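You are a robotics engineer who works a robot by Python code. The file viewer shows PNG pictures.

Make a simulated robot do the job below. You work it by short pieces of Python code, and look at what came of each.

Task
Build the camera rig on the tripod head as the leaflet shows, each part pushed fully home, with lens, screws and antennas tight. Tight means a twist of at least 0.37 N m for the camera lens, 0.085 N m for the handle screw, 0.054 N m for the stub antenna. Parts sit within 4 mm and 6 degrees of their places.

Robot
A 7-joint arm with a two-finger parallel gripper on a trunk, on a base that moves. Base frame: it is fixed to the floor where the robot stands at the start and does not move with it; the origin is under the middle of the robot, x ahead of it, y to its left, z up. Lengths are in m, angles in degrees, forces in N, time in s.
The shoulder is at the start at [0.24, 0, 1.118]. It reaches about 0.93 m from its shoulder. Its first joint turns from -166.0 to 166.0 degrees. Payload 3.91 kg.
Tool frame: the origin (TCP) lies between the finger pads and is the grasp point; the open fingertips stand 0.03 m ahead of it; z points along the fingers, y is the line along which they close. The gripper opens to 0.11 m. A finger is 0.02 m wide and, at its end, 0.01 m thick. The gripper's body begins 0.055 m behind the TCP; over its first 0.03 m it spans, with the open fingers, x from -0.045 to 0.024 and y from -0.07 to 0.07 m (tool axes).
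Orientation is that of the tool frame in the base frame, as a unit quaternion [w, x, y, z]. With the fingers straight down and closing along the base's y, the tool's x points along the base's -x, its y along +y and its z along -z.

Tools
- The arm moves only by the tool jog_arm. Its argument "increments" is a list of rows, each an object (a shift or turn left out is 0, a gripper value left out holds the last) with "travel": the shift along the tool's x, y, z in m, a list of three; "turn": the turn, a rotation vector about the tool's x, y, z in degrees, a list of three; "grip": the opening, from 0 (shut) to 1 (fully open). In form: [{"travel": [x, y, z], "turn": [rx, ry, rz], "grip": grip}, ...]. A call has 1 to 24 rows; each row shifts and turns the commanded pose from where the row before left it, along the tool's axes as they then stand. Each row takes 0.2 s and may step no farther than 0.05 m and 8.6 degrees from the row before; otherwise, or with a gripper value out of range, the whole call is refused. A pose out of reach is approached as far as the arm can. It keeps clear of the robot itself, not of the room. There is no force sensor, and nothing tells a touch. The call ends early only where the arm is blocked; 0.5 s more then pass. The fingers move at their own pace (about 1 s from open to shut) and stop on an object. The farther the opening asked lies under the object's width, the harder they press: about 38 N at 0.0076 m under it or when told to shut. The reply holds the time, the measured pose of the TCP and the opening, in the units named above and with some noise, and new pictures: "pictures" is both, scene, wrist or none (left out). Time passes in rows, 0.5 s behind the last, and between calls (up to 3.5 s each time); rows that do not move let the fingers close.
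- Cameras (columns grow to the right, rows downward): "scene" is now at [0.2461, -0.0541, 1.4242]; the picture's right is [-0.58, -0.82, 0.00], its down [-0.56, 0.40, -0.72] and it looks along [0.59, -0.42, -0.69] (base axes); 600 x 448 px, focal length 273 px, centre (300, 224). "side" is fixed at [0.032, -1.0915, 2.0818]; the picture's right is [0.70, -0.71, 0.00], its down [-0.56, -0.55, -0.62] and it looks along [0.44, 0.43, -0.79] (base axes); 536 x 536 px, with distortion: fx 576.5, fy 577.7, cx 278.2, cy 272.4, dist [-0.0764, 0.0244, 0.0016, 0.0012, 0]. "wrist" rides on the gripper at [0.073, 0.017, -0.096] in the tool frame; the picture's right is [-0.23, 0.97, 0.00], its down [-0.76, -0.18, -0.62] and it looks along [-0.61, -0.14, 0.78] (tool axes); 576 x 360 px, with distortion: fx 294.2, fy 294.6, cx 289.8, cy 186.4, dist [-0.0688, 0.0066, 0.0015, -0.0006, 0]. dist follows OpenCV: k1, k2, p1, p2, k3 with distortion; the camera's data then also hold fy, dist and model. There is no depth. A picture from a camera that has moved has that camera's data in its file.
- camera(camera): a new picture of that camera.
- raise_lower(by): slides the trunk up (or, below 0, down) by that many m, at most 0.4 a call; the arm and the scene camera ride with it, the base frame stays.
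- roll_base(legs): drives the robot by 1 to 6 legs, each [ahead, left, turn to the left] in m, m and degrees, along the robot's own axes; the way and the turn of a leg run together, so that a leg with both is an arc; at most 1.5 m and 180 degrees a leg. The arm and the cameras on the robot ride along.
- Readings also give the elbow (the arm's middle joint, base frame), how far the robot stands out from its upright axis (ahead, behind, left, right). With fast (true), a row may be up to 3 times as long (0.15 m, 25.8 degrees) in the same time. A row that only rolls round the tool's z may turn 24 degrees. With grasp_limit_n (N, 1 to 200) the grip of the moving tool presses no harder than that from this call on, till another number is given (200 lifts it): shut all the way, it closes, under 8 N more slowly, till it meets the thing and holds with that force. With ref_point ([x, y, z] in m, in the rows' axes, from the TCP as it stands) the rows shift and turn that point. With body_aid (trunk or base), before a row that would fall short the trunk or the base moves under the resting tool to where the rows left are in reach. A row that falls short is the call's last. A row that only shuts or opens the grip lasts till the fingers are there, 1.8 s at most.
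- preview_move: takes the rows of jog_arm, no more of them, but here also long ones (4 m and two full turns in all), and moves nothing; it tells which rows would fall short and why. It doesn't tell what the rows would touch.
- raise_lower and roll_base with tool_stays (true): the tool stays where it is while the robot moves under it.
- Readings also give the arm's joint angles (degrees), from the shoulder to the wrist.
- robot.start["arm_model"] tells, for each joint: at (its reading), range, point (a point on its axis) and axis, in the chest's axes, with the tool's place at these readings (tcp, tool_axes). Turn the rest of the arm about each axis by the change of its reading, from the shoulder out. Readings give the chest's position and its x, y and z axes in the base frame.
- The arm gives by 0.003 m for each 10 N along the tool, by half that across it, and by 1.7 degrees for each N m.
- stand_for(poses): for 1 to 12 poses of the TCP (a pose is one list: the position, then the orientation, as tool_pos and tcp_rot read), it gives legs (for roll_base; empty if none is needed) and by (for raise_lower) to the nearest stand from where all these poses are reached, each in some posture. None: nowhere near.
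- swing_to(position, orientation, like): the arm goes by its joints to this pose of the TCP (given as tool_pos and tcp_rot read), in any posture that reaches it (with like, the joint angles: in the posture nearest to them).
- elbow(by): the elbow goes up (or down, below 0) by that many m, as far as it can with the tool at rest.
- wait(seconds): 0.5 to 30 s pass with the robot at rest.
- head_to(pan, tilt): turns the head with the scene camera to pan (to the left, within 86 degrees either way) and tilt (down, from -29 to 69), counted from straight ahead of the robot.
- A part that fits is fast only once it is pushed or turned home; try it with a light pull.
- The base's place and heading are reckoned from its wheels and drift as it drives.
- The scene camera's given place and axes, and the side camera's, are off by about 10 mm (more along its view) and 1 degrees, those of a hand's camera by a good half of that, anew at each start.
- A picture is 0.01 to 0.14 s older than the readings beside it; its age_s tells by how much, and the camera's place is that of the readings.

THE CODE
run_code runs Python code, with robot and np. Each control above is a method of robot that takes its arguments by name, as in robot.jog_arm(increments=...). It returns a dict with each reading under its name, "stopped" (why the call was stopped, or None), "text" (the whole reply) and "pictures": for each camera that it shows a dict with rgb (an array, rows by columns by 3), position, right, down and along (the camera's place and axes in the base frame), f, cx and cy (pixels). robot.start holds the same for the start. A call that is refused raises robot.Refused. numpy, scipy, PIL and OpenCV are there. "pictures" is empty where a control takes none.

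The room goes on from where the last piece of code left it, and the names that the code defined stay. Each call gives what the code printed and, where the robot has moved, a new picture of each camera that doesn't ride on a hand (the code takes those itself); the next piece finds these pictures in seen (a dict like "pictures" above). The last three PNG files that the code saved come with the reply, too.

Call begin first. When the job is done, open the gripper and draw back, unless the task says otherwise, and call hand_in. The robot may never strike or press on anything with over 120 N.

Request:
begin()

```text
The code runs in /workdir/runs/start0.
t: 0.0
tool_pos: [0.5216, 0.1176, 1.1602]
tcp_rot: [-0.001, 0.0, 1.0, -0.001]
gripper_width: 0.11
joint angles: [-86.9, 101.8, 52.1, 125.4, 56.3, 111.9, 130.7]
elbow: [0.2851, 0.3445, 1.2115]
trunk travel left (down, up): [-0.633, 0.049]
robot x, y, heading: [-0.0017, -0.0001, 0.2]
stands out: [0.573, 0.34, 0.418, 0.34]
chest position: [0.1391, 0.0002, 1.1169]
chest axes: [[1.0, 0.0, 0.0], [0.0, 1.0, 0.0], [0.0, 0.0, 1.0]]
head pan, tilt: [-35.4, 43.5]
at 0 s; pictures: scene, side
```

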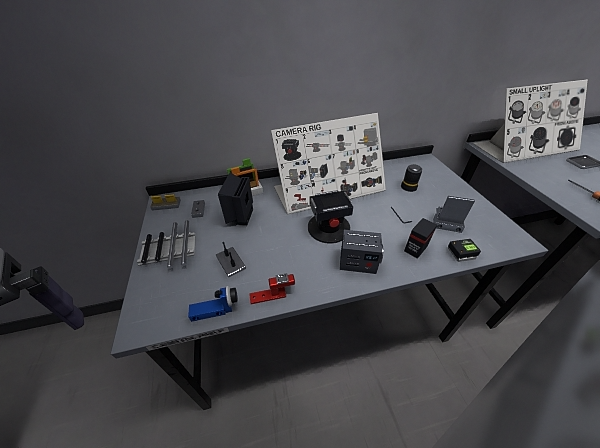

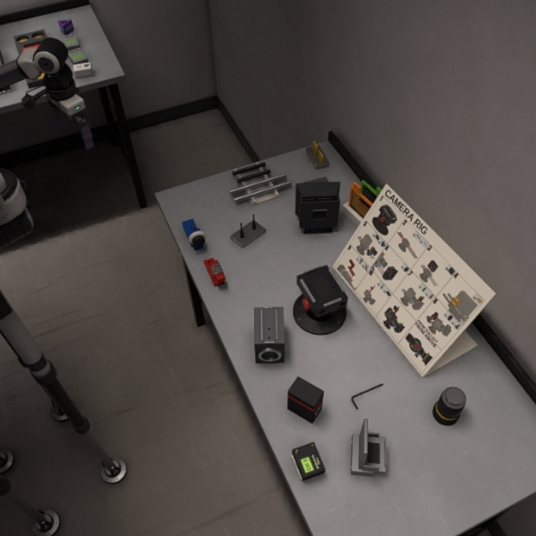

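```python
import numpy as np, cv2, time
from PIL import Image
print({k:(v if k!='pictures' else list(v.keys())) for k,v in robot.start.items()})
for k,p in robot.start['pictures'].items():
    print(k,{a:b for a,b in p.items() if a!='rgb'})
print([m for m in dir(robot) if not m.startswith('_')])
r=robot.camera(camera='wrist')
print(r['text'])
Image.fromarray(r['pictures']['wrist']['rgb']).save('w.png')
s=robot.start['pictures']['scene']['rgb']
Image.fromarray(s[100:360,100:520]).resize((1680,1040),Image.BICUBIC).save('s.png')
s=robot.start['pictures']['side']['rgb']
Image.fromarray(s[130:500,150:520]).resize((1480,1480),Image.BICUBIC).save('sd.png')
```

```text
{'stopped': None, 'text': 't: 0.0\ntool_pos: [0.5216, 0.1176, 1.1602]\ntcp_rot: [-0.001, 0.0, 1.0, -0.001]\ngripper_width: 0.11\njoint angles: [-86.9, 101.8, 52.1, 125.4, 56.3, 111.9, 130.7]\nelbow: [0.2851, 0.3445, 1.2115]\ntrunk travel left (down, up): [-0.633, 0.049]\nrobot x, y, heading: [-0.0017, -0.0001, 0.2]\nstands out: [0.573, 0.34, 0.418, 0.34]\nchest position: [0.1391, 0.0002, 1.1169]\nchest axes: [[1.0, 0.0, 0.0], [0.0, 1.0, 0.0], [0.0, 0.0, 1.0]]\nhead pan, tilt: [-35.4, 43.5]', 't': 0.0, 'tool_pos': [0.5216, 0.1176, 1.1602], 'tcp_rot': [-0.001, 0.0, 1.0, -0.001], 'gripper_width': 0.11, 'joint angles': [-86.9, 101.8, 52.1, 125.4, 56.3, 111.9, 130.7], 'elbow': [0.2851, 0.3445, 1.2115], 'trunk travel left (down, up)': [-0.633, 0.049], 'robot x, y, heading': [-0.0017, -0.0001, 0.2], 'stands out': [0.573, 0.34, 0.418, 0.34], 'chest position': [0.1391, 0.0002, 1.1169], 'chest axes': [[1.0, 0.0, 0.0], [0.0, 1.0, 0.0], [0.0, 0.0, 1.0]], 'head pan, tilt': [-35.4, 43.5], 'pictures': ['scene', 'wrist', 'side'], 'arm_model': {'at': [-86.92, 101.76, 52.06, 125.42, 56.26, 111.88, 130.73], 'range': [[-164.0, 164.0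], [-66.0, 124.0], [-147.0, 147.0], [2.0, 147.0], [-164.0, 164.0], [-115.0, 115.0], [-172.0, 172.0]], 'point': [[0.1, 0.0, 0.1], [0.1, 0.0, 0.0], [0.1057, 0.1056, 0.022], [0.1465, 0.346, 0.0946], [0.2337, 0.2897, 0.1557], [0.382, 0.1176, 0.2468], [0.382, 0.1176, 0.1768]], 'axis': [[0.0, 0.0, -1.0], [0.9986, -0.0537, 0.0], [0.0526, 0.9776, 0.2038], [0.6226, 0.1274, -0.7721], [0.6057, -0.7031, 0.3724], [0.7578, 0.6525, -0.0006], [-0.0007, -0.0002, -1.0]], 'slides': [False, False, False, False, False, False, False], 'tcp': [0.3819, 0.1176, 0.0418], 'tool_axes': [[-1.0, 0.0, 0.0007], [0.0, 1.0, -0.0002], [-0.0007, -0.0002, -1.0]]}}
scene {'position': array([ 0.2461, -0.0541,  1.4242]), 'right': array([-0.5793, -0.8151,  0.    ]), 'down': array([-0.5615,  0.399 , -0.7249]), 'along': array([ 0.5909, -0.42  , -0.6888]), 'f': 273.2, 'cx': 300.0, 'cy': 224.0, 'age_s': 0.025}
wrist {'position': array([0.449 , 0.135 , 1.2538]), 'right': array([2.264e-01, 9.740e-01, 9.000e-04]), 'down': array([ 0.7618, -0.1777,  0.6229]), 'along': array([ 0.6069, -0.1403, -0.7823]), 'f': 294.2, 'cx': 289.8, 'cy': 186.4, 'fy': 294.6, 'dist': array([-0.0688,  0.0066,  0.0015, -0.0006,  0.    ]), 'model': 'radial', 'age_s': 0.043}
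side {'position': array([ 0.032 , -1.0915,  2.0818]), 'right': array([ 0.7036, -0.7106,  0.    ]), 'down': array([-0.5595, -0.554 , -0.6165]), 'along': array([ 0.4381,  0.4338, -0.7874]), 'f': 576.5, 'cx': 278.2, 'cy': 272.4, 'fy': 577.7, 'dist': array([-0.0764,  0.0244,  0.0016,  0.0012,  0.    ]), 'model': 'radial', 'age_s': 0.119}
['Refused', 'start']
taken
at 0 s; pictures: w.png, s.png, sd.png
```

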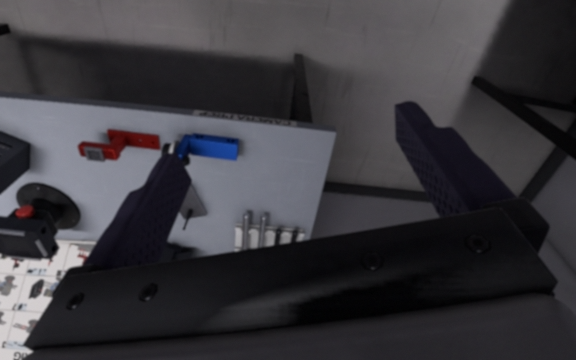

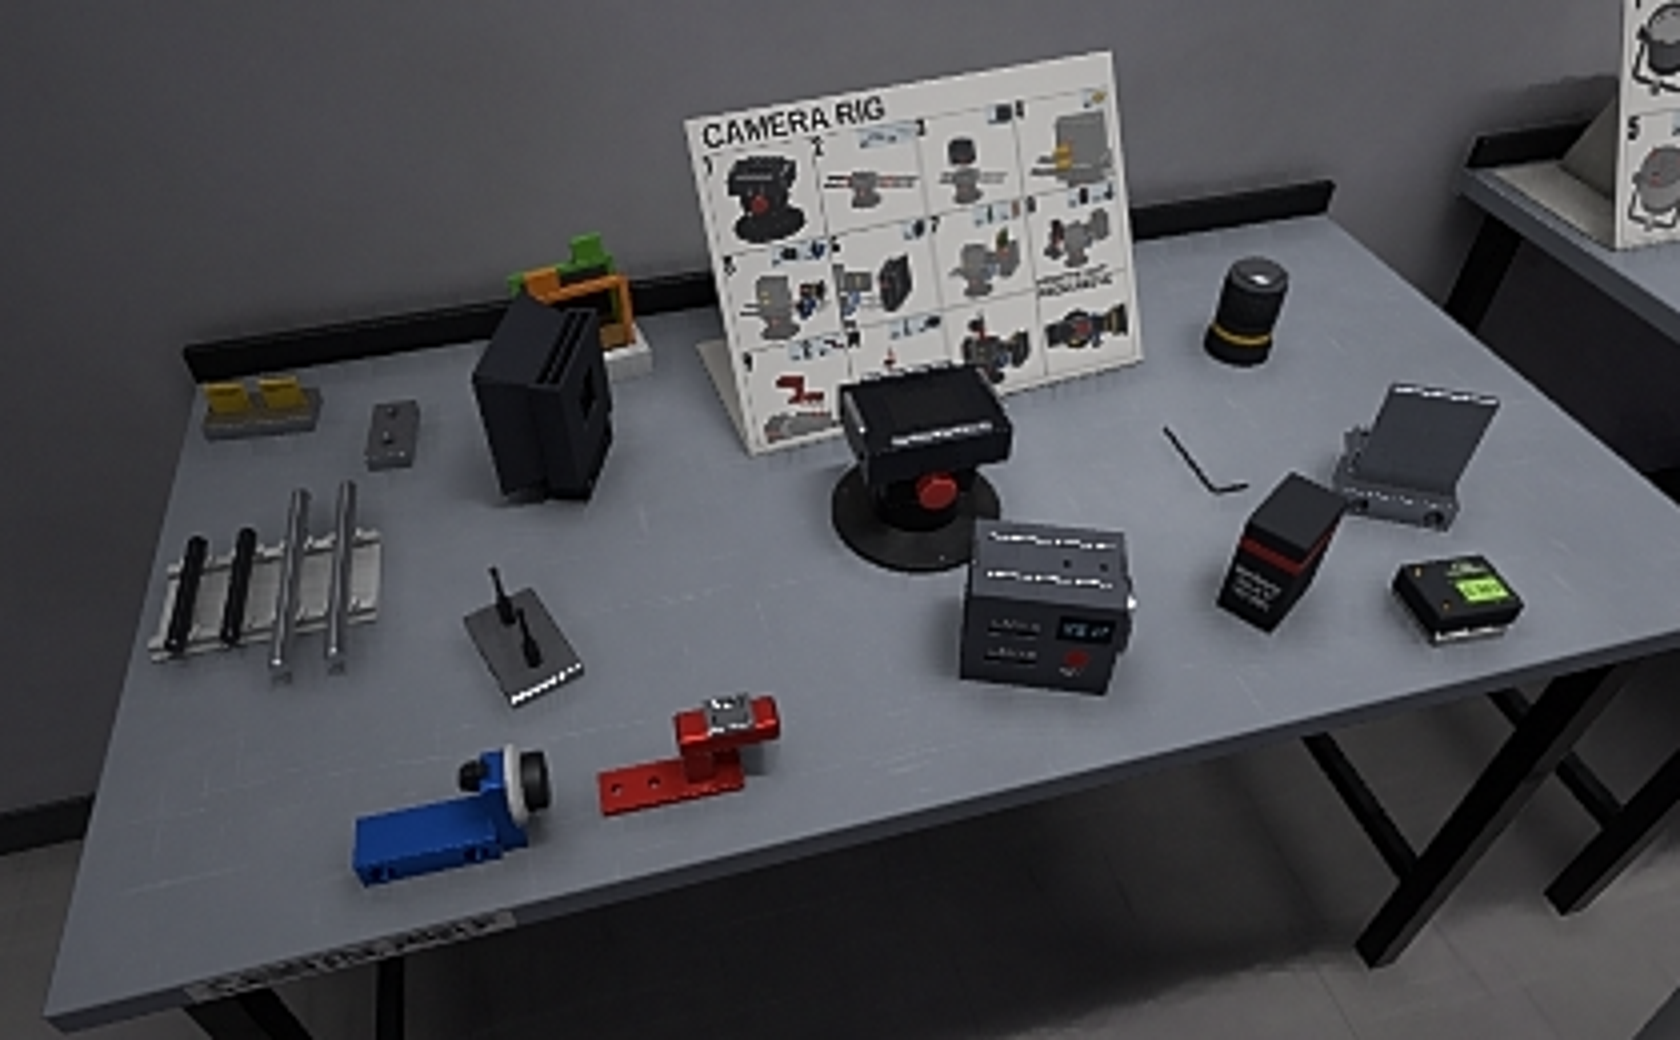

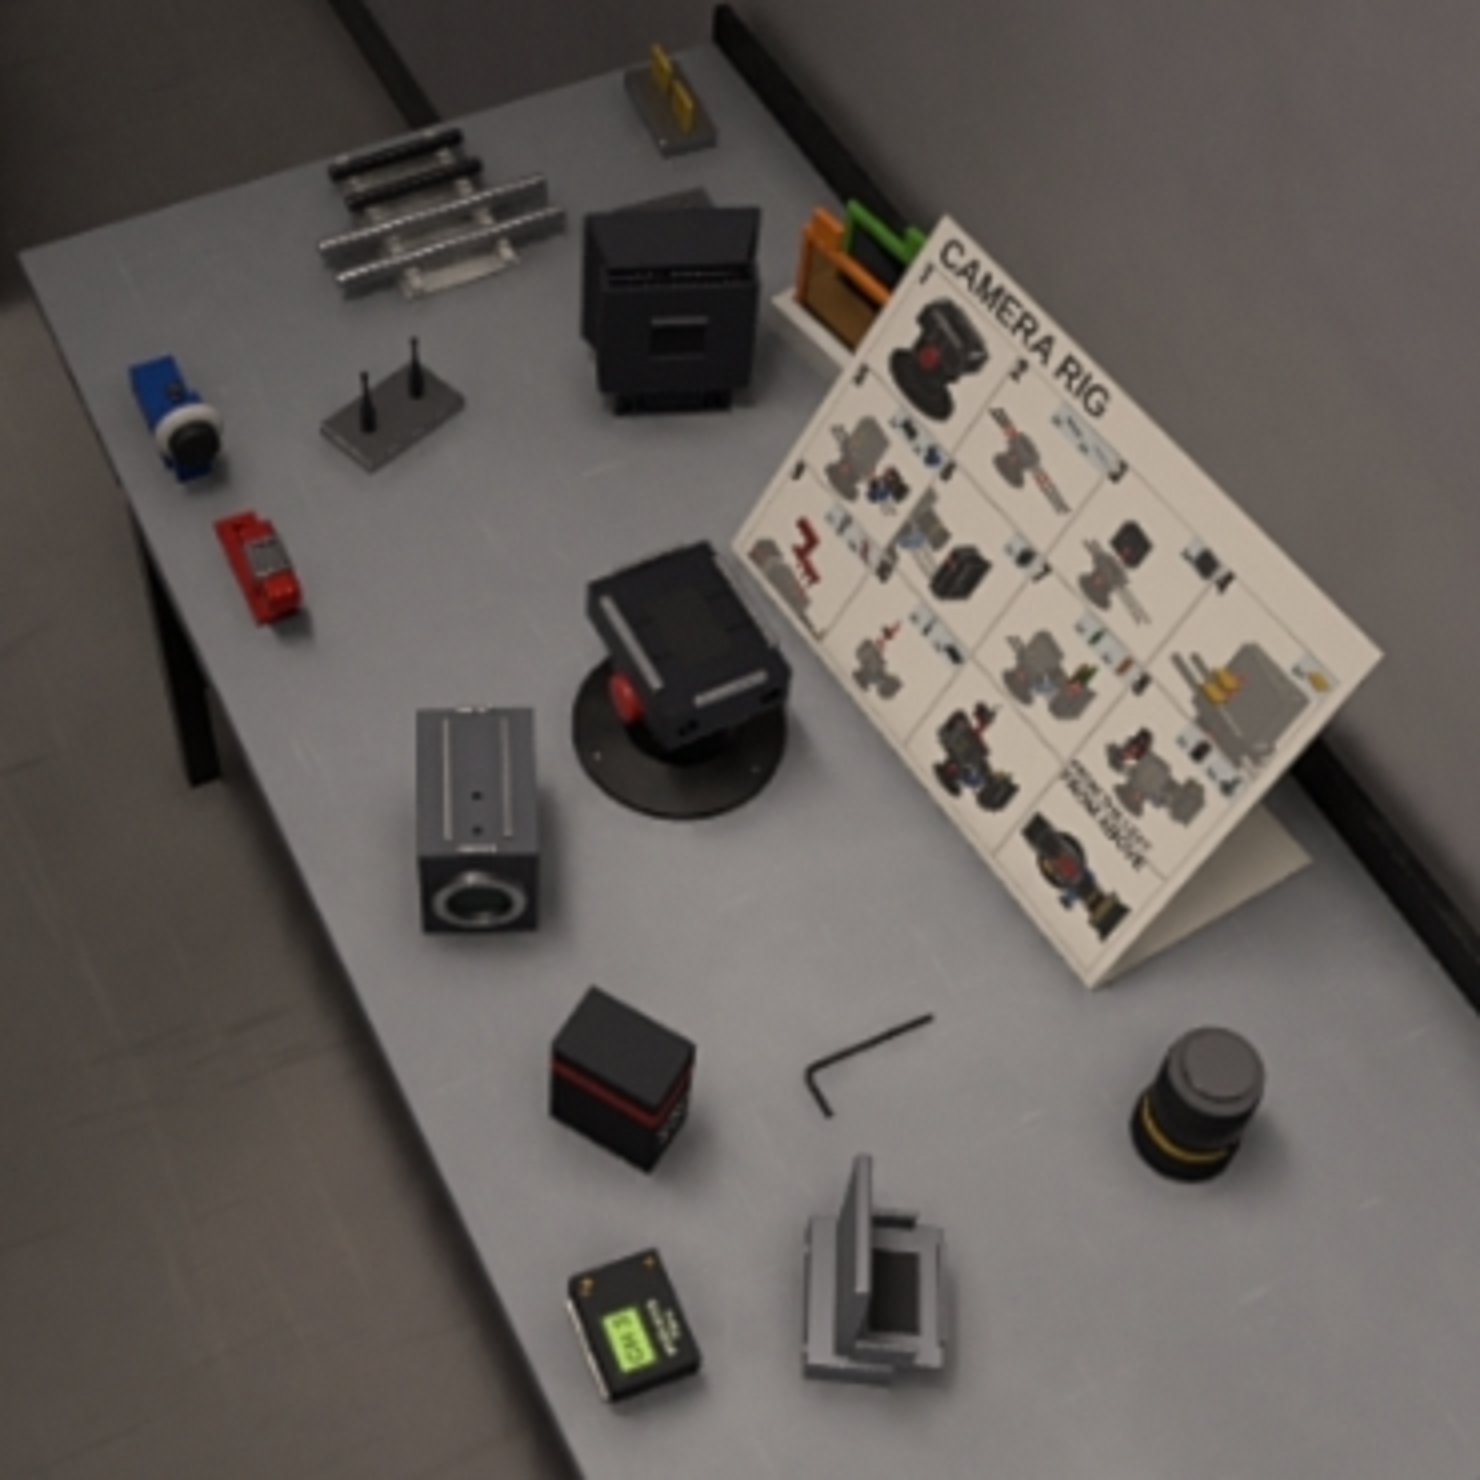

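```python
from scipy.spatial.transform import Rotation as Rot
from scipy.optimize import least_squares
np.set_printoptions(precision=4,suppress=True,linewidth=160)
def q2R(q): return Rot.from_quat([q[1],q[2],q[3],q[0]]).as_matrix()
def R2q(R):
    q=Rot.from_matrix(R).as_quat(); return [float(q[3]),float(q[0]),float(q[1]),float(q[2])]
def camK(p): return np.array([[p['f'],0,p['cx']],[0,p.get('fy',p['f']),p['cy']],[0,0,1.]])
def camD(p): return np.array(p.get('dist',np.zeros(5)),float)
def camR(p):
    M=np.array([p['right'],p['down'],p['along']]).T
    u,s,vt=np.linalg.svd(M); return u@vt
def ray(p,uv):
    x=cv2.undistortPointsIter(np.array([[uv]],float),camK(p),camD(p),None,None,(3,50,1e-9))[0,0]
    d=camR(p)@np.array([x[0],x[1],1]); return np.array(p['position'],float),d/np.linalg.norm(d)
def proj(p,X):
    X=np.atleast_2d(X); Xc=(X-p['position'])@camR(p)
    return cv2.projectPoints(Xc.reshape(-1,1,3),np.zeros(3),np.zeros(3),camK(p),camD(p))[0].reshape(-1,2)
def tri(obs):
    A=np.zeros((3,3));b=np.zeros(3);rs=[ray(p,uv) for p,uv in obs]
    for o,d in rs:
        M=np.eye(3)-np.outer(d,d);A+=M;b+=M@o
    X=np.linalg.solve(A,b)
    return X,np.array([np.linalg.norm(np.cross(X-o,d)) for o,d in rs])
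def onz(p,uv,z):
    o,d=ray(p,uv); return o+d*(z-o[2])/d[2]
S0=robot.start['pictures']['scene'];D0=robot.start['pictures']['side']
def sc(u,v): return (100+u/4-0.375,100+v/4-0.375)
def sd(u,v): return (150+u/4-0.375,130+v/4-0.375)
for n,a,b in [('tbl NL',(48,1018),(20,255)),('leaf TL',(686,121),(945,215)),('leaf TR',(1111,52),(1384,655)),('leaf BL',(752,452),(732,548)),('leaf BR',(1142,360),(1092,988)),('ant1',(493,569),(413,340)),('lens',(1257,272),(1220,1065)),('hex',(1166,428),(932,1018)),('knob',(937,490),(622,700))]:
    print(n,*tri([(S0,sc(*a)),(D0,sd(*b))]))
```

```text
tbl NL [0.7177 0.1623 0.7525] [0.0017 0.0017]
leaf TL [ 1.0432 -0.4967  1.013 ] [0.0026 0.0026]
leaf TR [ 0.9328 -0.9037  1.0146] [0.0021 0.0021]
leaf BL [ 0.8973 -0.4599  0.7555] [0.0007 0.0007]
leaf BR [ 0.7868 -0.8646  0.7563] [0.0024 0.0024]
ant1 [ 0.8353 -0.1881  0.8213] [0.0011 0.0011]
lens [ 0.7502 -0.9637  0.8424] [0.0017 0.0017]
hex [ 0.7002 -0.8033  0.7534] [0.0015 0.0015]
knob [ 0.7113 -0.521   0.8144] [0.0009 0.0009]
at 0 s; pictures: none, as the robot has not moved
```

```python
r=robot.roll_base(legs=[[0,0,-15.5],[0.0,-0.30,0],[0.20,0,0]])
print(r['text'])
r=robot.head_to(pan=0,tilt=45)
print(r['text'])
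p=r['pictures']['scene']
Image.fromarray(p['rgb']).resize((1800,1344),Image.BICUBIC).save('s.png')
```

```text
t: 5.3
tool_pos: [0.6385, -0.3853, 1.1591]
tcp_rot: [-0.001, 0.146, 0.989, 0.0]
gripper_width: 0.11
joint angles: [-86.9, 101.8, 52.1, 125.4, 56.3, 111.9, 130.7]
elbow: [0.481, -0.0992, 1.2115]
trunk travel left (down, up): [-0.633, 0.049]
robot x, y, heading: [0.105, -0.3475, -17.0]
stands out: [0.574, 0.34, 0.418, 0.34]
chest position: [0.2395, -0.386, 1.1185]
chest axes: [[0.9569, -0.2905, -0.0004], [0.2905, 0.9569, 0.0], [0.0004, -0.0001, 1.0]]
head pan, tilt: [-35.4, 43.5]
t: 6.7
tool_pos: [0.6388, -0.3854, 1.1594]
tcp_rot: [0.0, 0.146, 0.989, 0.0]
gripper_width: 0.11
joint angles: [-86.9, 101.8, 52.1, 125.4, 56.3, 111.9, 130.7]
elbow: [0.481, -0.0992, 1.2115]
trunk travel left (down, up): [-0.633, 0.049]
robot x, y, heading: [0.1055, -0.3476, -17.0]
stands out: [0.573, 0.34, 0.418, 0.34]
chest position: [0.2397, -0.3861, 1.1185]
chest axes: [[0.9569, -0.2905, 0.0], [0.2905, 0.9569, 0.0], [0.0, 0.0, 1.0]]
head pan, tilt: [0.0, 45.0]
at 7 s; pictures: scene, side, s.png
```

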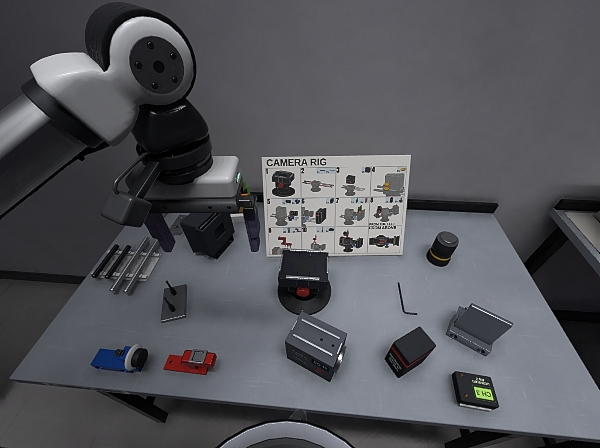

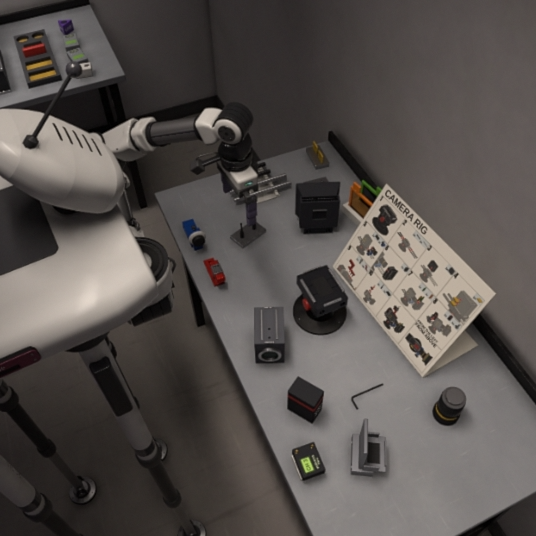

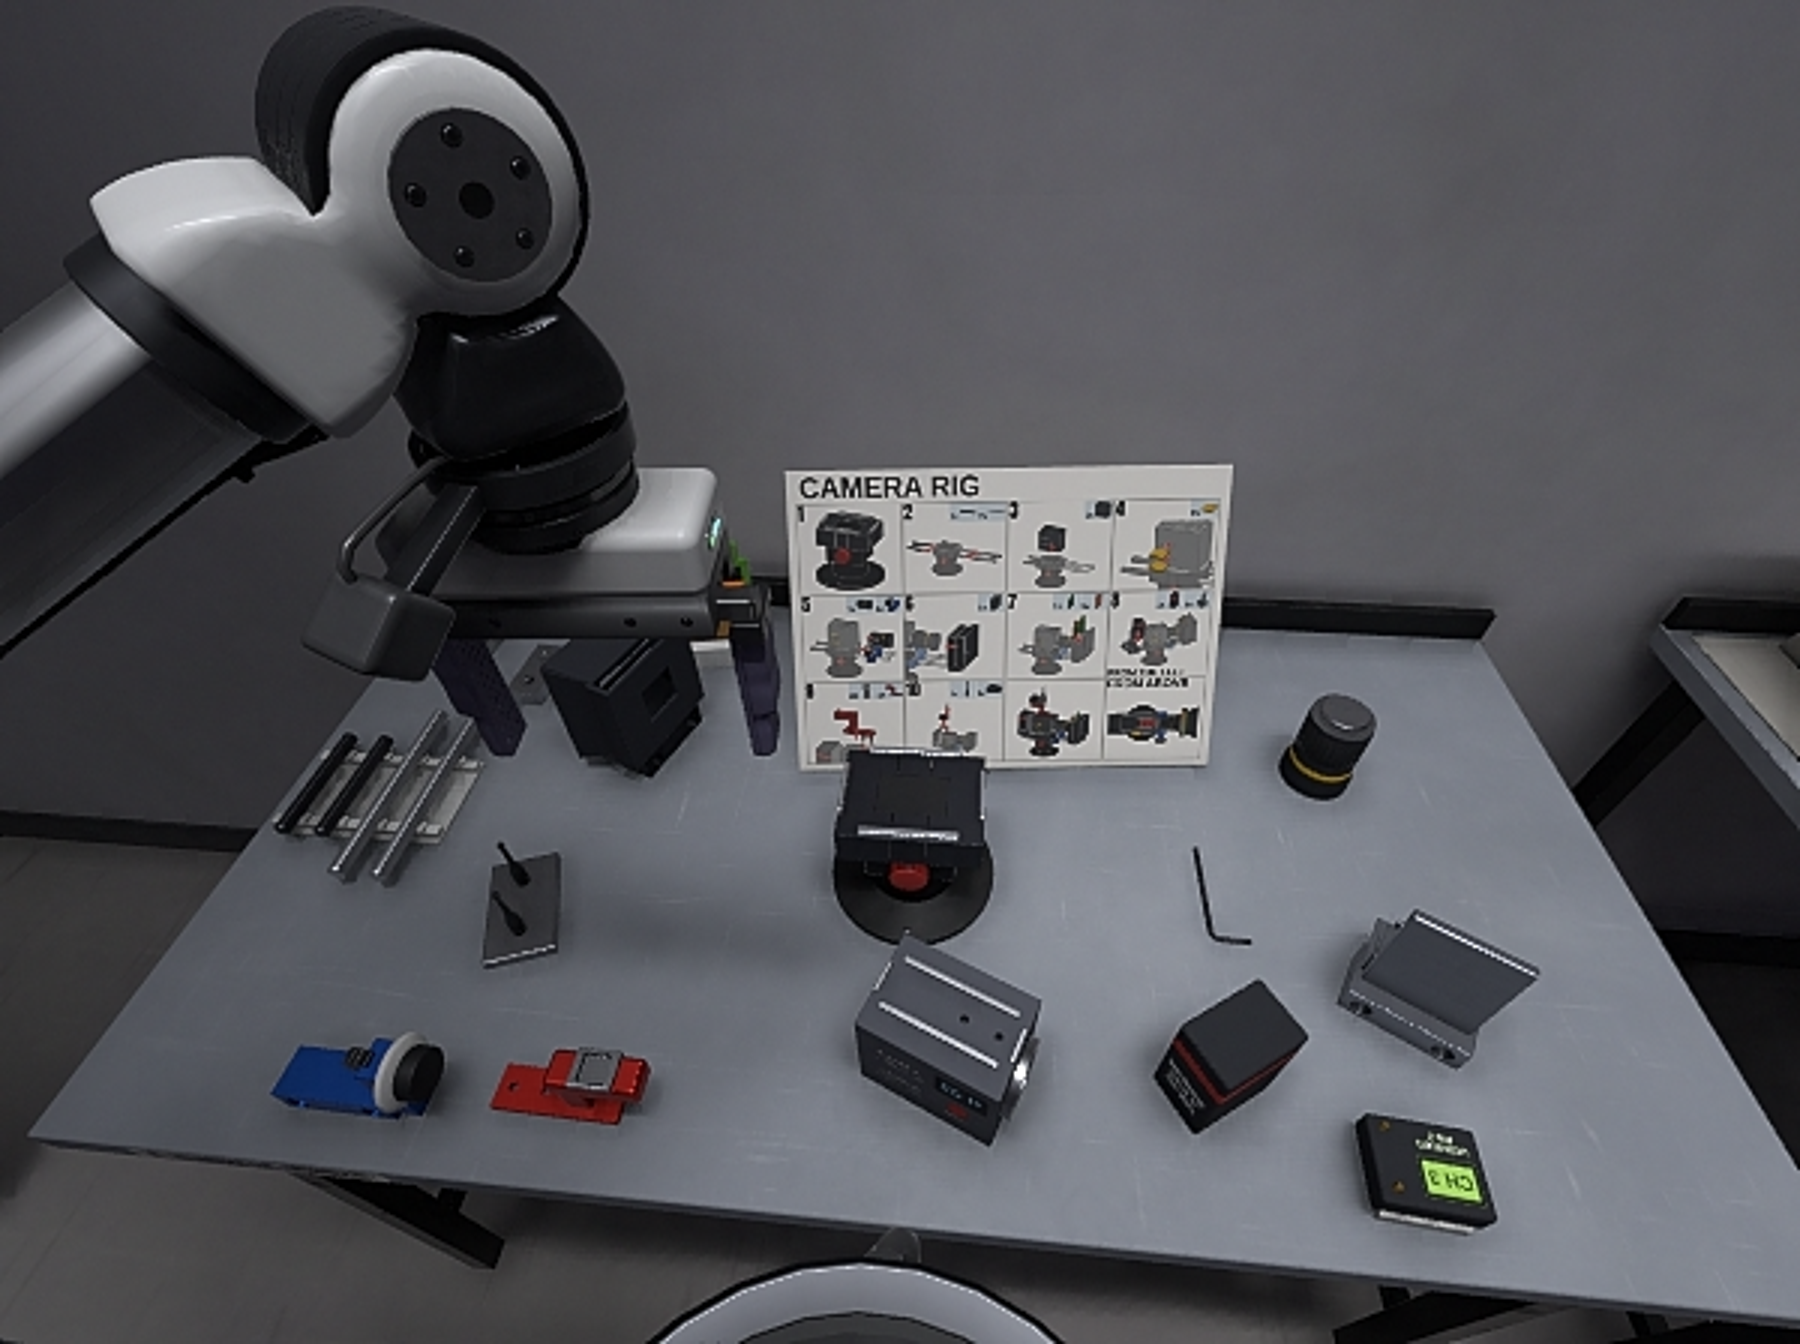

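```python
AM=robot.start['arm_model']
Q0=np.array(AM['at']);QR=np.array(AM['range']);AP=np.array(AM['point']);AX=np.array(AM['axis']);AX/=np.linalg.norm(AX,axis=1)[:,None]
TP0=np.array(AM['tcp']);TR0=np.array(AM['tool_axes']).T
u_,s_,v_=np.linalg.svd(TR0);TR0=u_@v_
def rv(v): return Rot.from_rotvec(np.radians(v)).as_matrix()
def Rx(a): return rv([a,0,0])
def Ry(a): return rv([0,a,0])
def Rz(a): return rv([0,0,a])
def lg(R): return np.degrees(Rot.from_matrix(R).as_rotvec())
def _rod(a,t):
    K=np.array([[0,-a[2],a[1]],[a[2],0,-a[0]],[-a[1],a[0],0]]);return np.eye(3)+np.sin(t)*K+(1-np.cos(t))*K@K
def fk_chest(q):
    R=np.eye(3);t=np.zeros(3);pts=[];axs=[]
    for i in range(7):
        pts.append(R@AP[i]+t);axs.append(R@AX[i])
        Ri=_rod(AX[i],np.radians(q[i]-Q0[i]));ti=AP[i]-Ri@AP[i]
        t=R@ti+t;R=R@Ri
    return R@TP0+t,R@TR0,np.array(pts),np.array(axs)
class St: pass
G=St();G.last=r;G.log=[]
def chest():
    C=np.array(G.last['chest axes']).T;u,s,v=np.linalg.svd(C);return np.array(G.last['chest position']),u@v
def fk(q):
    c,C=chest();p,R,pts,axs=fk_chest(q);return C@p+c,C@R,pts@C.T+c,axs@C.T
def meas(): return np.array(G.last['tool_pos']),q2R(G.last['tcp_rot'])
def jq(): return np.array(G.last['joint angles'])
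print(fk(jq())[:3],meas())
print(fk_chest(np.zeros(7)))
c=robot.camera(camera='wrist');print({k:v for k,v in c.items() if k!='pictures'})
p=seen['scene']
for uv in [(30,1137),(1790,1308),(1495,640),(1240,628)]:
    print(onz(p,(uv[0]/3-.33,uv[1]/3-.33),0.753))
print({a:b for a,b in p.items() if a!='rgb'})
```

```text
(array([ 0.6395, -0.3845,  1.1603]), array([[-0.9571,  0.2897, -0.0007],
       [ 0.2897,  0.9571,  0.0013],
       [ 0.001 ,  0.001 , -1.    ]]), array([[ 0.3354, -0.4151,  1.2185],
       [ 0.3354, -0.4151,  1.1185],
       [ 0.3715, -0.3158,  1.1406],
       [ 0.4805, -0.0977,  1.2133],
       [ 0.5476, -0.1769,  1.2743],
       [ 0.6396, -0.3847,  1.3653],
       [ 0.6396, -0.3847,  1.2953]])) (array([ 0.6388, -0.3854,  1.1594]), array([[-0.9573,  0.289 ,  0.    ],
       [ 0.289 ,  0.9573,  0.    ],
       [ 0.    ,  0.    , -1.    ]]))
(array([ 0.1001, -0.    , -0.9249]), array([[-1.    , -0.    ,  0.0001],
       [-0.    ,  1.    , -0.    ],
       [-0.0001, -0.    , -1.    ]]), array([[ 0.1   ,  0.    ,  0.1   ],
       [ 0.1   ,  0.    ,  0.    ],
       [ 0.1   , -0.    , -0.108 ],
       [ 0.1353, -0.    , -0.36  ],
       [ 0.1   ,  0.    , -0.4751],
       [ 0.1001, -0.    , -0.7199],
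       [ 0.1001, -0.0001, -0.7899]]), array([[ 0.    ,  0.    , -1.    ],
       [ 0.    , -1.    ,  0.    ],
       [-0.    , -0.    , -1.    ],
       [ 0.0001, -1.    ,  0.0001],
       [ 0.0001, -0.0001, -1.    ],
       [ 0.    , -1.    ,  0.0001],
       [ 0.0001, -0.    , -1.    ]]))
{'stopped': None, 'text': 'taken', 'taken': ''}
[0.7208 0.1377 0.753 ]
[ 0.2698 -0.9998  0.753 ]
[ 0.842  -1.3157  0.753 ]
[ 0.95  -1.035  0.753]
{'position': array([ 0.3573, -0.4223,  1.4217]), 'right': array([-0.2911, -0.9567,  0.    ]), 'down': array([-0.6769,  0.206 , -0.7067]), 'along': array([ 0.676 , -0.2057, -0.7076]), 'f': 273.2, 'cx': 300.0, 'cy': 224.0, 'age_s': 0.051}
at 7 s; pictures: none, as the robot has not moved
```

```python
import pickle
G.cp,G.cR=meas();G.grip=1.0;G.pics=[]
def upd(r):
    G.last=r; G.log.append({k:v for k,v in r.items() if k not in('pictures','text')})
    return r
def rows_to(p0,R0,p1,R1,step=0.03,astep=6,nmin=1,grip=None):
    d=np.linalg.norm(p1-p0);w=lg(R0.T@R1);a=np.linalg.norm(w)
    n=max(nmin,int(np.ceil(d/step-1e-9)),int(np.ceil(a/astep-1e-9)))
    rows=[];Rc=R0
    for i in range(n):
        row={'travel':[float(x) for x in Rc.T@(p1-p0)/n],'turn':[float(x) for x in w/n]}
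        if grip is not None: row['grip']=float(grip)
        rows.append(row);Rc=Rc@rv(w/n)
    return rows
def apply_rows(p,R,rows):
    for r in rows:
        p=p+R@np.array(r.get('travel',[0,0,0.]));R=R@rv(r.get('turn',[0,0,0.]))
    return p,R
class Stop(Exception): pass
def jog(rows,soft=False,**kw):
    for i in range(0,len(rows),24):
        ch=rows[i:i+24]
        r=upd(robot.jog_arm(increments=ch,**kw))
        G.cp,G.cR=apply_rows(G.cp,G.cR,ch)
        for x in ch:
            if 'grip' in x:G.grip=x['grip']
        if r['stopped']:
            print('STOPPED:',r['stopped']);print(r['text']);G.cp,G.cR=meas()
            if not soft: raise Stop(r['stopped'])
            return r
    return r
def err():
    p,R=meas();return (p-G.cp)*1000,lg(R@G.cR.T)
def stat(tag=''):
    e=err();print(tag,'t',G.last['t'],'p',meas()[0],'err mm',e[0].round(1),'deg',e[1].round(2),'w',G.last['gripper_width'],'q',jq())
def goto(p,R=None,step=0.03,astep=6,grip=None,nmin=1,**kw):
    R=G.cR if R is None else R
    return jog(rows_to(G.cp,G.cR,np.array(p,float),R,step,astep,nmin,grip),**kw)
def preview(p,R):
    r=robot.preview_move(increments=rows_to(G.cp,G.cR,np.array(p,float),R,0.2,30));return r['text']
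def snap(cam='wrist',tag=''):
    p=robot.camera(camera=cam)['pictures'][cam]
    p=dict(p);p['cam']=cam;p['tool']=meas();p['cmd']=(G.cp.copy(),G.cR.copy());p['q']=jq();p['tag']=tag;p['id']=len(G.pics);p['w']=G.last['gripper_width'];p['base']=G.last['robot x, y, heading']
    G.pics.append(p);return p
def save(img,name,scale=1):
    im=Image.fromarray(img)
    if scale!=1: im=im.resize((int(im.width*scale),int(im.height*scale)),Image.BICUBIC)
    im.save(name)
Rdown=np.diag([-1.,1,-1])
W0=robot.start['pictures']['wrist'];p0_,R0_=np.array(robot.start['tool_pos']),q2R(robot.start['tcp_rot'])
HEp=R0_.T@(W0['position']-p0_);HER=R0_.T@camR(W0);print(HEp,HER)
def lookpose(T,d,R,uv=(290,120)):
    x=np.array([(uv[0]-289.8)/294.2,(uv[1]-186.4)/294.6,1]);x/=np.linalg.norm(x)
    return np.array(T)-R@(HEp+HER@x*d)
LTL=np.array([1.0432,-0.4967,1.013]);LTR=np.array([0.9328,-0.9037,1.0146]);LBL=np.array([0.8973,-0.4599,0.7555]);LBR=np.array([0.7868,-0.8646,0.7563])
def leaf(a,b): return LTL*(1-a)*(1-b)+LTR*a*(1-b)+LBL*(1-a)*b+LBR*a*b
Ln=np.cross(LBL-LTL,LTR-LTL);Ln/=np.linalg.norm(Ln);print(Ln)
R=Rz(-15.3)@Ry(-25)@Rdown
print(R)
p=lookpose(leaf(.5,.5),0.36,R);print(p,preview(p,R))
```

```text
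[ 0.0728  0.0172 -0.0935] [[-0.2264 -0.7606 -0.6085]
 [ 0.974  -0.1789 -0.1388]
 [-0.0033 -0.6241  0.7814]]
[-0.8328  0.2279  0.5044]
[[-0.8742  0.2639  0.4076]
 [ 0.2392  0.9646 -0.1115]
 [-0.4226  0.     -0.9063]]
[ 0.7551 -0.6197  1.0595] every row is in reach
at 7 s; pictures: scene, side
```

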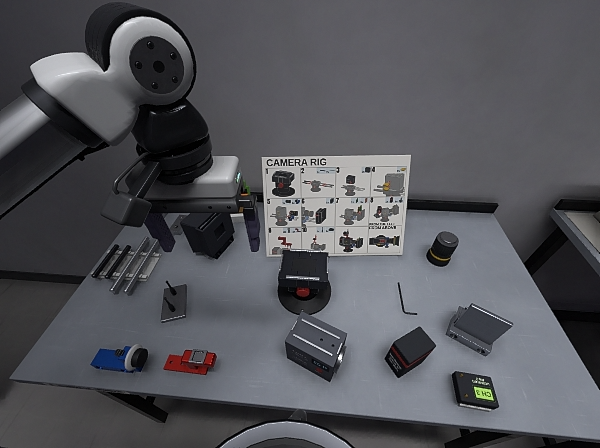

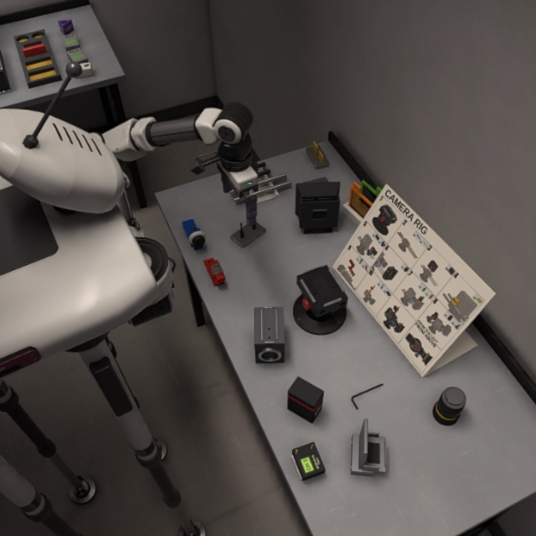

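```python
HEp=np.array([0.073,0.017,-0.096])
goto(p,R);stat()
for i in range(4):
    upd(robot.wait(seconds=0.5));w=snap();pp,RR=meas();print(pp,G.last['tcp_rot'],w['position'],w['along'],RR.T@(w['position']-pp))
save(np.rot90(w['rgb'],2),'w.png',2.5)
```

```text
t 9.3 p [ 0.7538 -0.6204  1.0612] err mm [-1.3 -0.7  1.7] deg [ 0.27  0.26 -0.07] w 0.11 q [-54.  109.1  78.6 123.5  91.7  81.6 105.3]
[ 0.7538 -0.6204  1.0612] [0.212, 0.131, 0.968, -0.028] [ 0.6564 -0.5764  1.1154] [ 0.8104 -0.3681 -0.4557] [ 0.0733  0.0166 -0.0933]
[ 0.7538 -0.6204  1.0612] [0.212, 0.131, 0.968, -0.028] [ 0.6564 -0.5763  1.1154] [ 0.8104 -0.3681 -0.4558] [ 0.0733  0.0167 -0.0933]
[ 0.7538 -0.6204  1.0612] [0.212, 0.131, 0.968, -0.028] [ 0.6564 -0.5763  1.1155] [ 0.8104 -0.3681 -0.4558] [ 0.0733  0.0167 -0.0934]
[ 0.7538 -0.6204  1.0612] [0.212, 0.131, 0.968, -0.028] [ 0.6564 -0.5763  1.1155] [ 0.8104 -0.3681 -0.4558] [ 0.0733  0.0167 -0.0934]
at 11 s; pictures: scene, side, w.png
```

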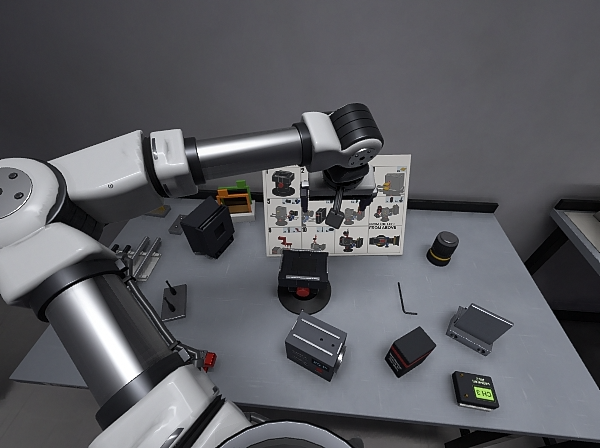

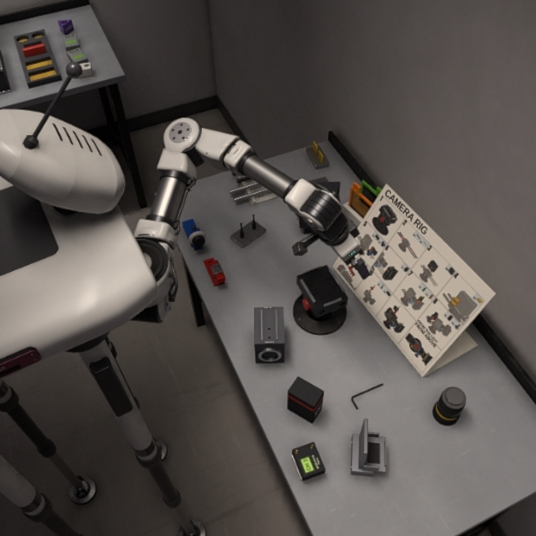

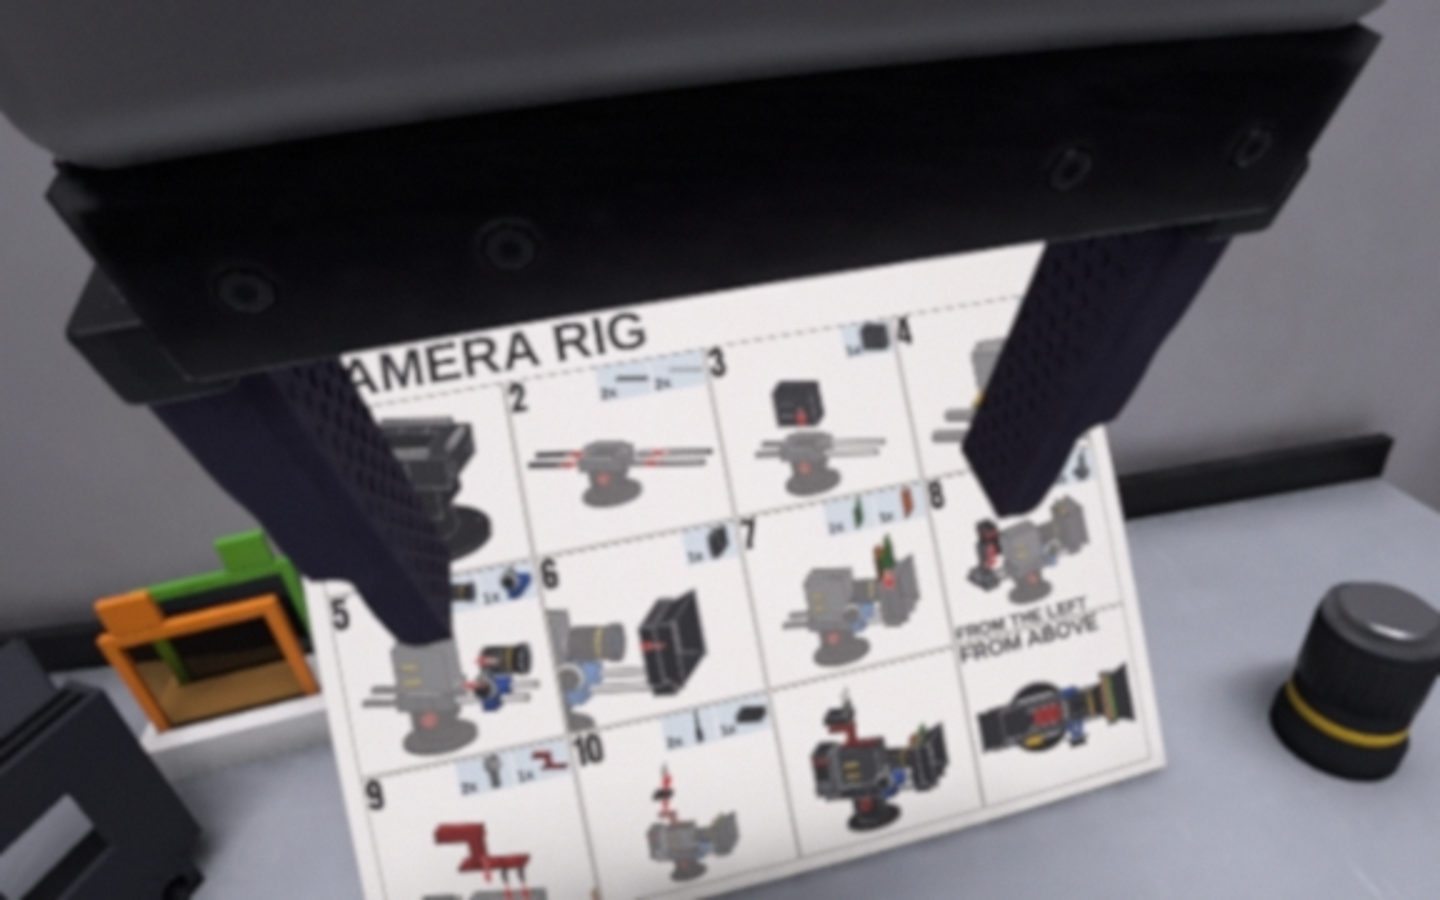

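```python
HAND=np.array([[sx*0.01,sy*0.068,0.03] for sx in(-1,1) for sy in(-1,1)]+[[x,y,z] for x in(-0.05,0.03) for y in(-0.075,0.075) for z in(-0.055,-0.12)]+[[0.073+a,0.017+b,-0.096+c] for a in(-.025,.035) for b in (-.03,.03) for c in(-.035,.02)])
def handpts(p,R): return HAND@R.T+p
plan=[]
for row in range(3):
    for col in (range(4) if row%2==0 else range(3,-1,-1)):
        T=leaf(0.03+0.94*(col+.5)/4,0.11+0.87*(row+.5)/3)
        R=Rz(-15.3)@Ry(-30 if row<2 else -20)@Rdown
        d=0.17
        while True:
            p=lookpose(T,d,R,(295,115));H=handpts(p,R)
            if ((H-LTL)@Ln).min()>0.022 and H[4:,2].min()>0.915 and H[:4,2].min()>0.86:break
            d+=0.005
        plan.append((row,col,p,R));print(row,col,round(d,3),p,((H-LTL)@Ln).min().round(3),H[:4,2].min().round(3),H[4:,2].min().round(3),preview(p,R))
```

```text
0 0 0.175 [ 0.9587 -0.5426  1.0018] 0.023 0.971 1.014 every row is in reach
0 1 0.175 [ 0.9328 -0.6381  1.0022] 0.023 0.971 1.014 every row is in reach
0 2 0.175 [ 0.9068 -0.7336  1.0025] 0.023 0.972 1.014 every row is in reach
0 3 0.175 [ 0.8809 -0.8291  1.0028] 0.023 0.972 1.015 every row is in reach
1 3 0.175 [ 0.8385 -0.8179  0.9279] 0.023 0.897 0.94 every row is in reach
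1 2 0.175 [ 0.8645 -0.7226  0.9277] 0.023 0.897 0.939 every row is in reach
1 1 0.175 [ 0.8904 -0.6272  0.9274] 0.023 0.896 0.939 every row is in reach
1 0 0.175 [ 0.9164 -0.5319  0.9271] 0.023 0.896 0.939 every row is in reach
2 0 0.225 [ 0.8508 -0.5108  0.8925] 0.067 0.861 0.927 every row is in reach
2 1 0.225 [ 0.8249 -0.606   0.8927] 0.067 0.861 0.927 every row is in reach
2 2 0.225 [ 0.7989 -0.7012  0.8929] 0.067 0.861 0.927 every row is in reach
2 3 0.225 [ 0.7729 -0.7964  0.8931] 0.067 0.862 0.928 every row is in reach
at 11 s; pictures: scene, side
```

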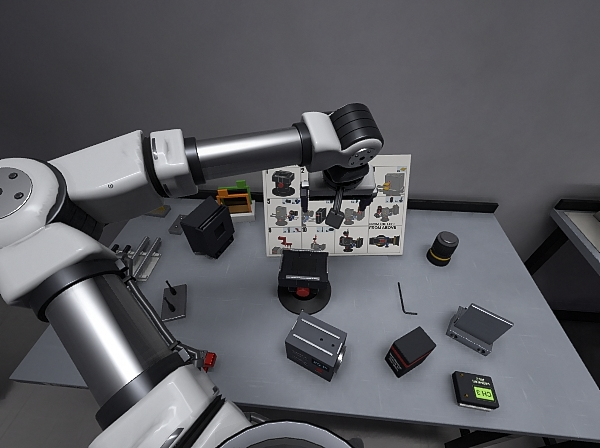

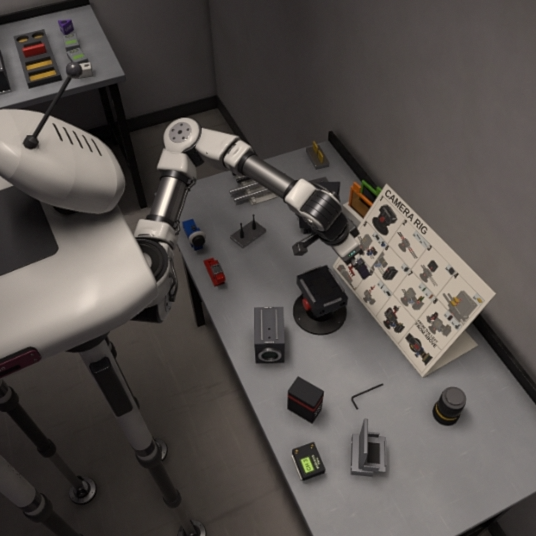

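```python
print(proj(w,LBR),(575-466,359-306)); print(tri([(w,(109,53)),(seen['scene'],(1207/3-.33,766/3-.33))]))
def rect(pic,a0,a1,b0,b1,ppm=6000):
    W=int((a1-a0)*0.42*ppm);H=int((b1-b0)*0.297*ppm)
    a,b=np.meshgrid(np.linspace(a0,a1,W),np.linspace(b0,b1,H))
    X=leaf(a.reshape(-1,1),b.reshape(-1,1));uv=fproj(pic,X).astype(np.float32)
    return cv2.remap(pic['rgb'],uv[:,0].reshape(H,W),uv[:,1].reshape(H,W),cv2.INTER_CUBIC)
def fproj(p,X):
    Xc=(np.atleast_2d(X)-p['position'])@camR(p);x=Xc[:,0]/Xc[:,2];y=Xc[:,1]/Xc[:,2];k1,k2,p1,p2,k3=camD(p);r2=x*x+y*y
    f=1+k1*r2+k2*r2**2+k3*r2**3
    xd=x*f+2*p1*x*y+p2*(r2+2*x*x);yd=y*f+p1*(r2+2*y*y)+2*p2*x*y
    K=camK(p);return np.stack([K[0,0]*xd+K[0,2],K[1,1]*yd+K[1,2]],1)
def sharp(img,s=4,a=1.2):
    f=img.astype(np.float32);return np.clip(f+a*(f-cv2.GaussianBlur(f,(0,0),s)),0,255).astype(np.uint8)
def msnap(n=3,cam='wrist',tag=''):
    p=snap(cam,tag);acc=p['rgb'].astype(np.float32)
    for i in range(n-1): acc+=robot.camera(camera=cam)['pictures'][cam]['rgb']
    p['rgb']=(acc/n+.5).astype(np.uint8);return p
LP={}
def panel(row,col,pic): 
    a=0.03+0.94*col/4;b=0.11+0.87*row/3
    return sharp(rect(pic,a-.03,a+.235+.03,b-.04,b+.29+.04))
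for row,col,p,R in plan[:4]:
    goto(p+Ln*0.008,R);upd(robot.wait(seconds=.5));LP[row,col]=msnap();stat();pp,RR=meas();print(RR.T@(LP[row,col]['position']-pp),LP[row,col]['position']-(pp+RR@HEp))
save(np.hstack([panel(0,0,LP[0,0]),panel(0,1,LP[0,1])]),'a.png');save(np.hstack([panel(0,2,LP[0,2]),panel(0,3,LP[0,3])]),'b.png')
```

```text
[[116.2769  46.2809]] (109, 53)
(array([ 0.7993, -0.9092,  0.7174]), array([0.0046, 0.0046]))
 t 14.0 p [ 0.951  -0.5407  1.0056] err mm [-1.   0.1 -0.3] deg [-0.22 -0.03  0.13] w 0.11 q [-55.4  99.9  89.2  97.1 101.7  68.1 132.1]
[ 0.0725  0.0182 -0.0941] [ 0.0016  0.0008 -0.0014]
 t 15.8 p [ 0.9266 -0.6362  1.0066] err mm [0.5 0.1 0.4] deg [-0.22 -0.03  0.13] w 0.11 q [-44.3 101.1  90.2  96.5 104.1  71.3 121.6]
[ 0.0738  0.0176 -0.0966] [-0.0008  0.0008  0.0001]
 t 17.4 p [ 0.8989 -0.7325  1.0067] err mm [-1.2 -0.7  0.2] deg [-0.33 -0.02  0.1 ] w 0.11 q [-31.5 101.5  91.4  92.2 105.8  74.6 113.6]
[ 0.0727  0.0175 -0.0945] [ 0.0011  0.0003 -0.0011]
 t 19.2 p [ 0.8739 -0.8268  1.0067] err mm [-0.3  0.5 -0.2] deg [-0.21  0.11  0.14] w 0.11 q [-17.4 101.6  93.3  82.7 106.1  76.7 109.7]
[ 0.0725  0.0175 -0.0937] [ 0.0016  0.     -0.0018]
at 19 s; pictures: scene, side, a.png, b.png
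```

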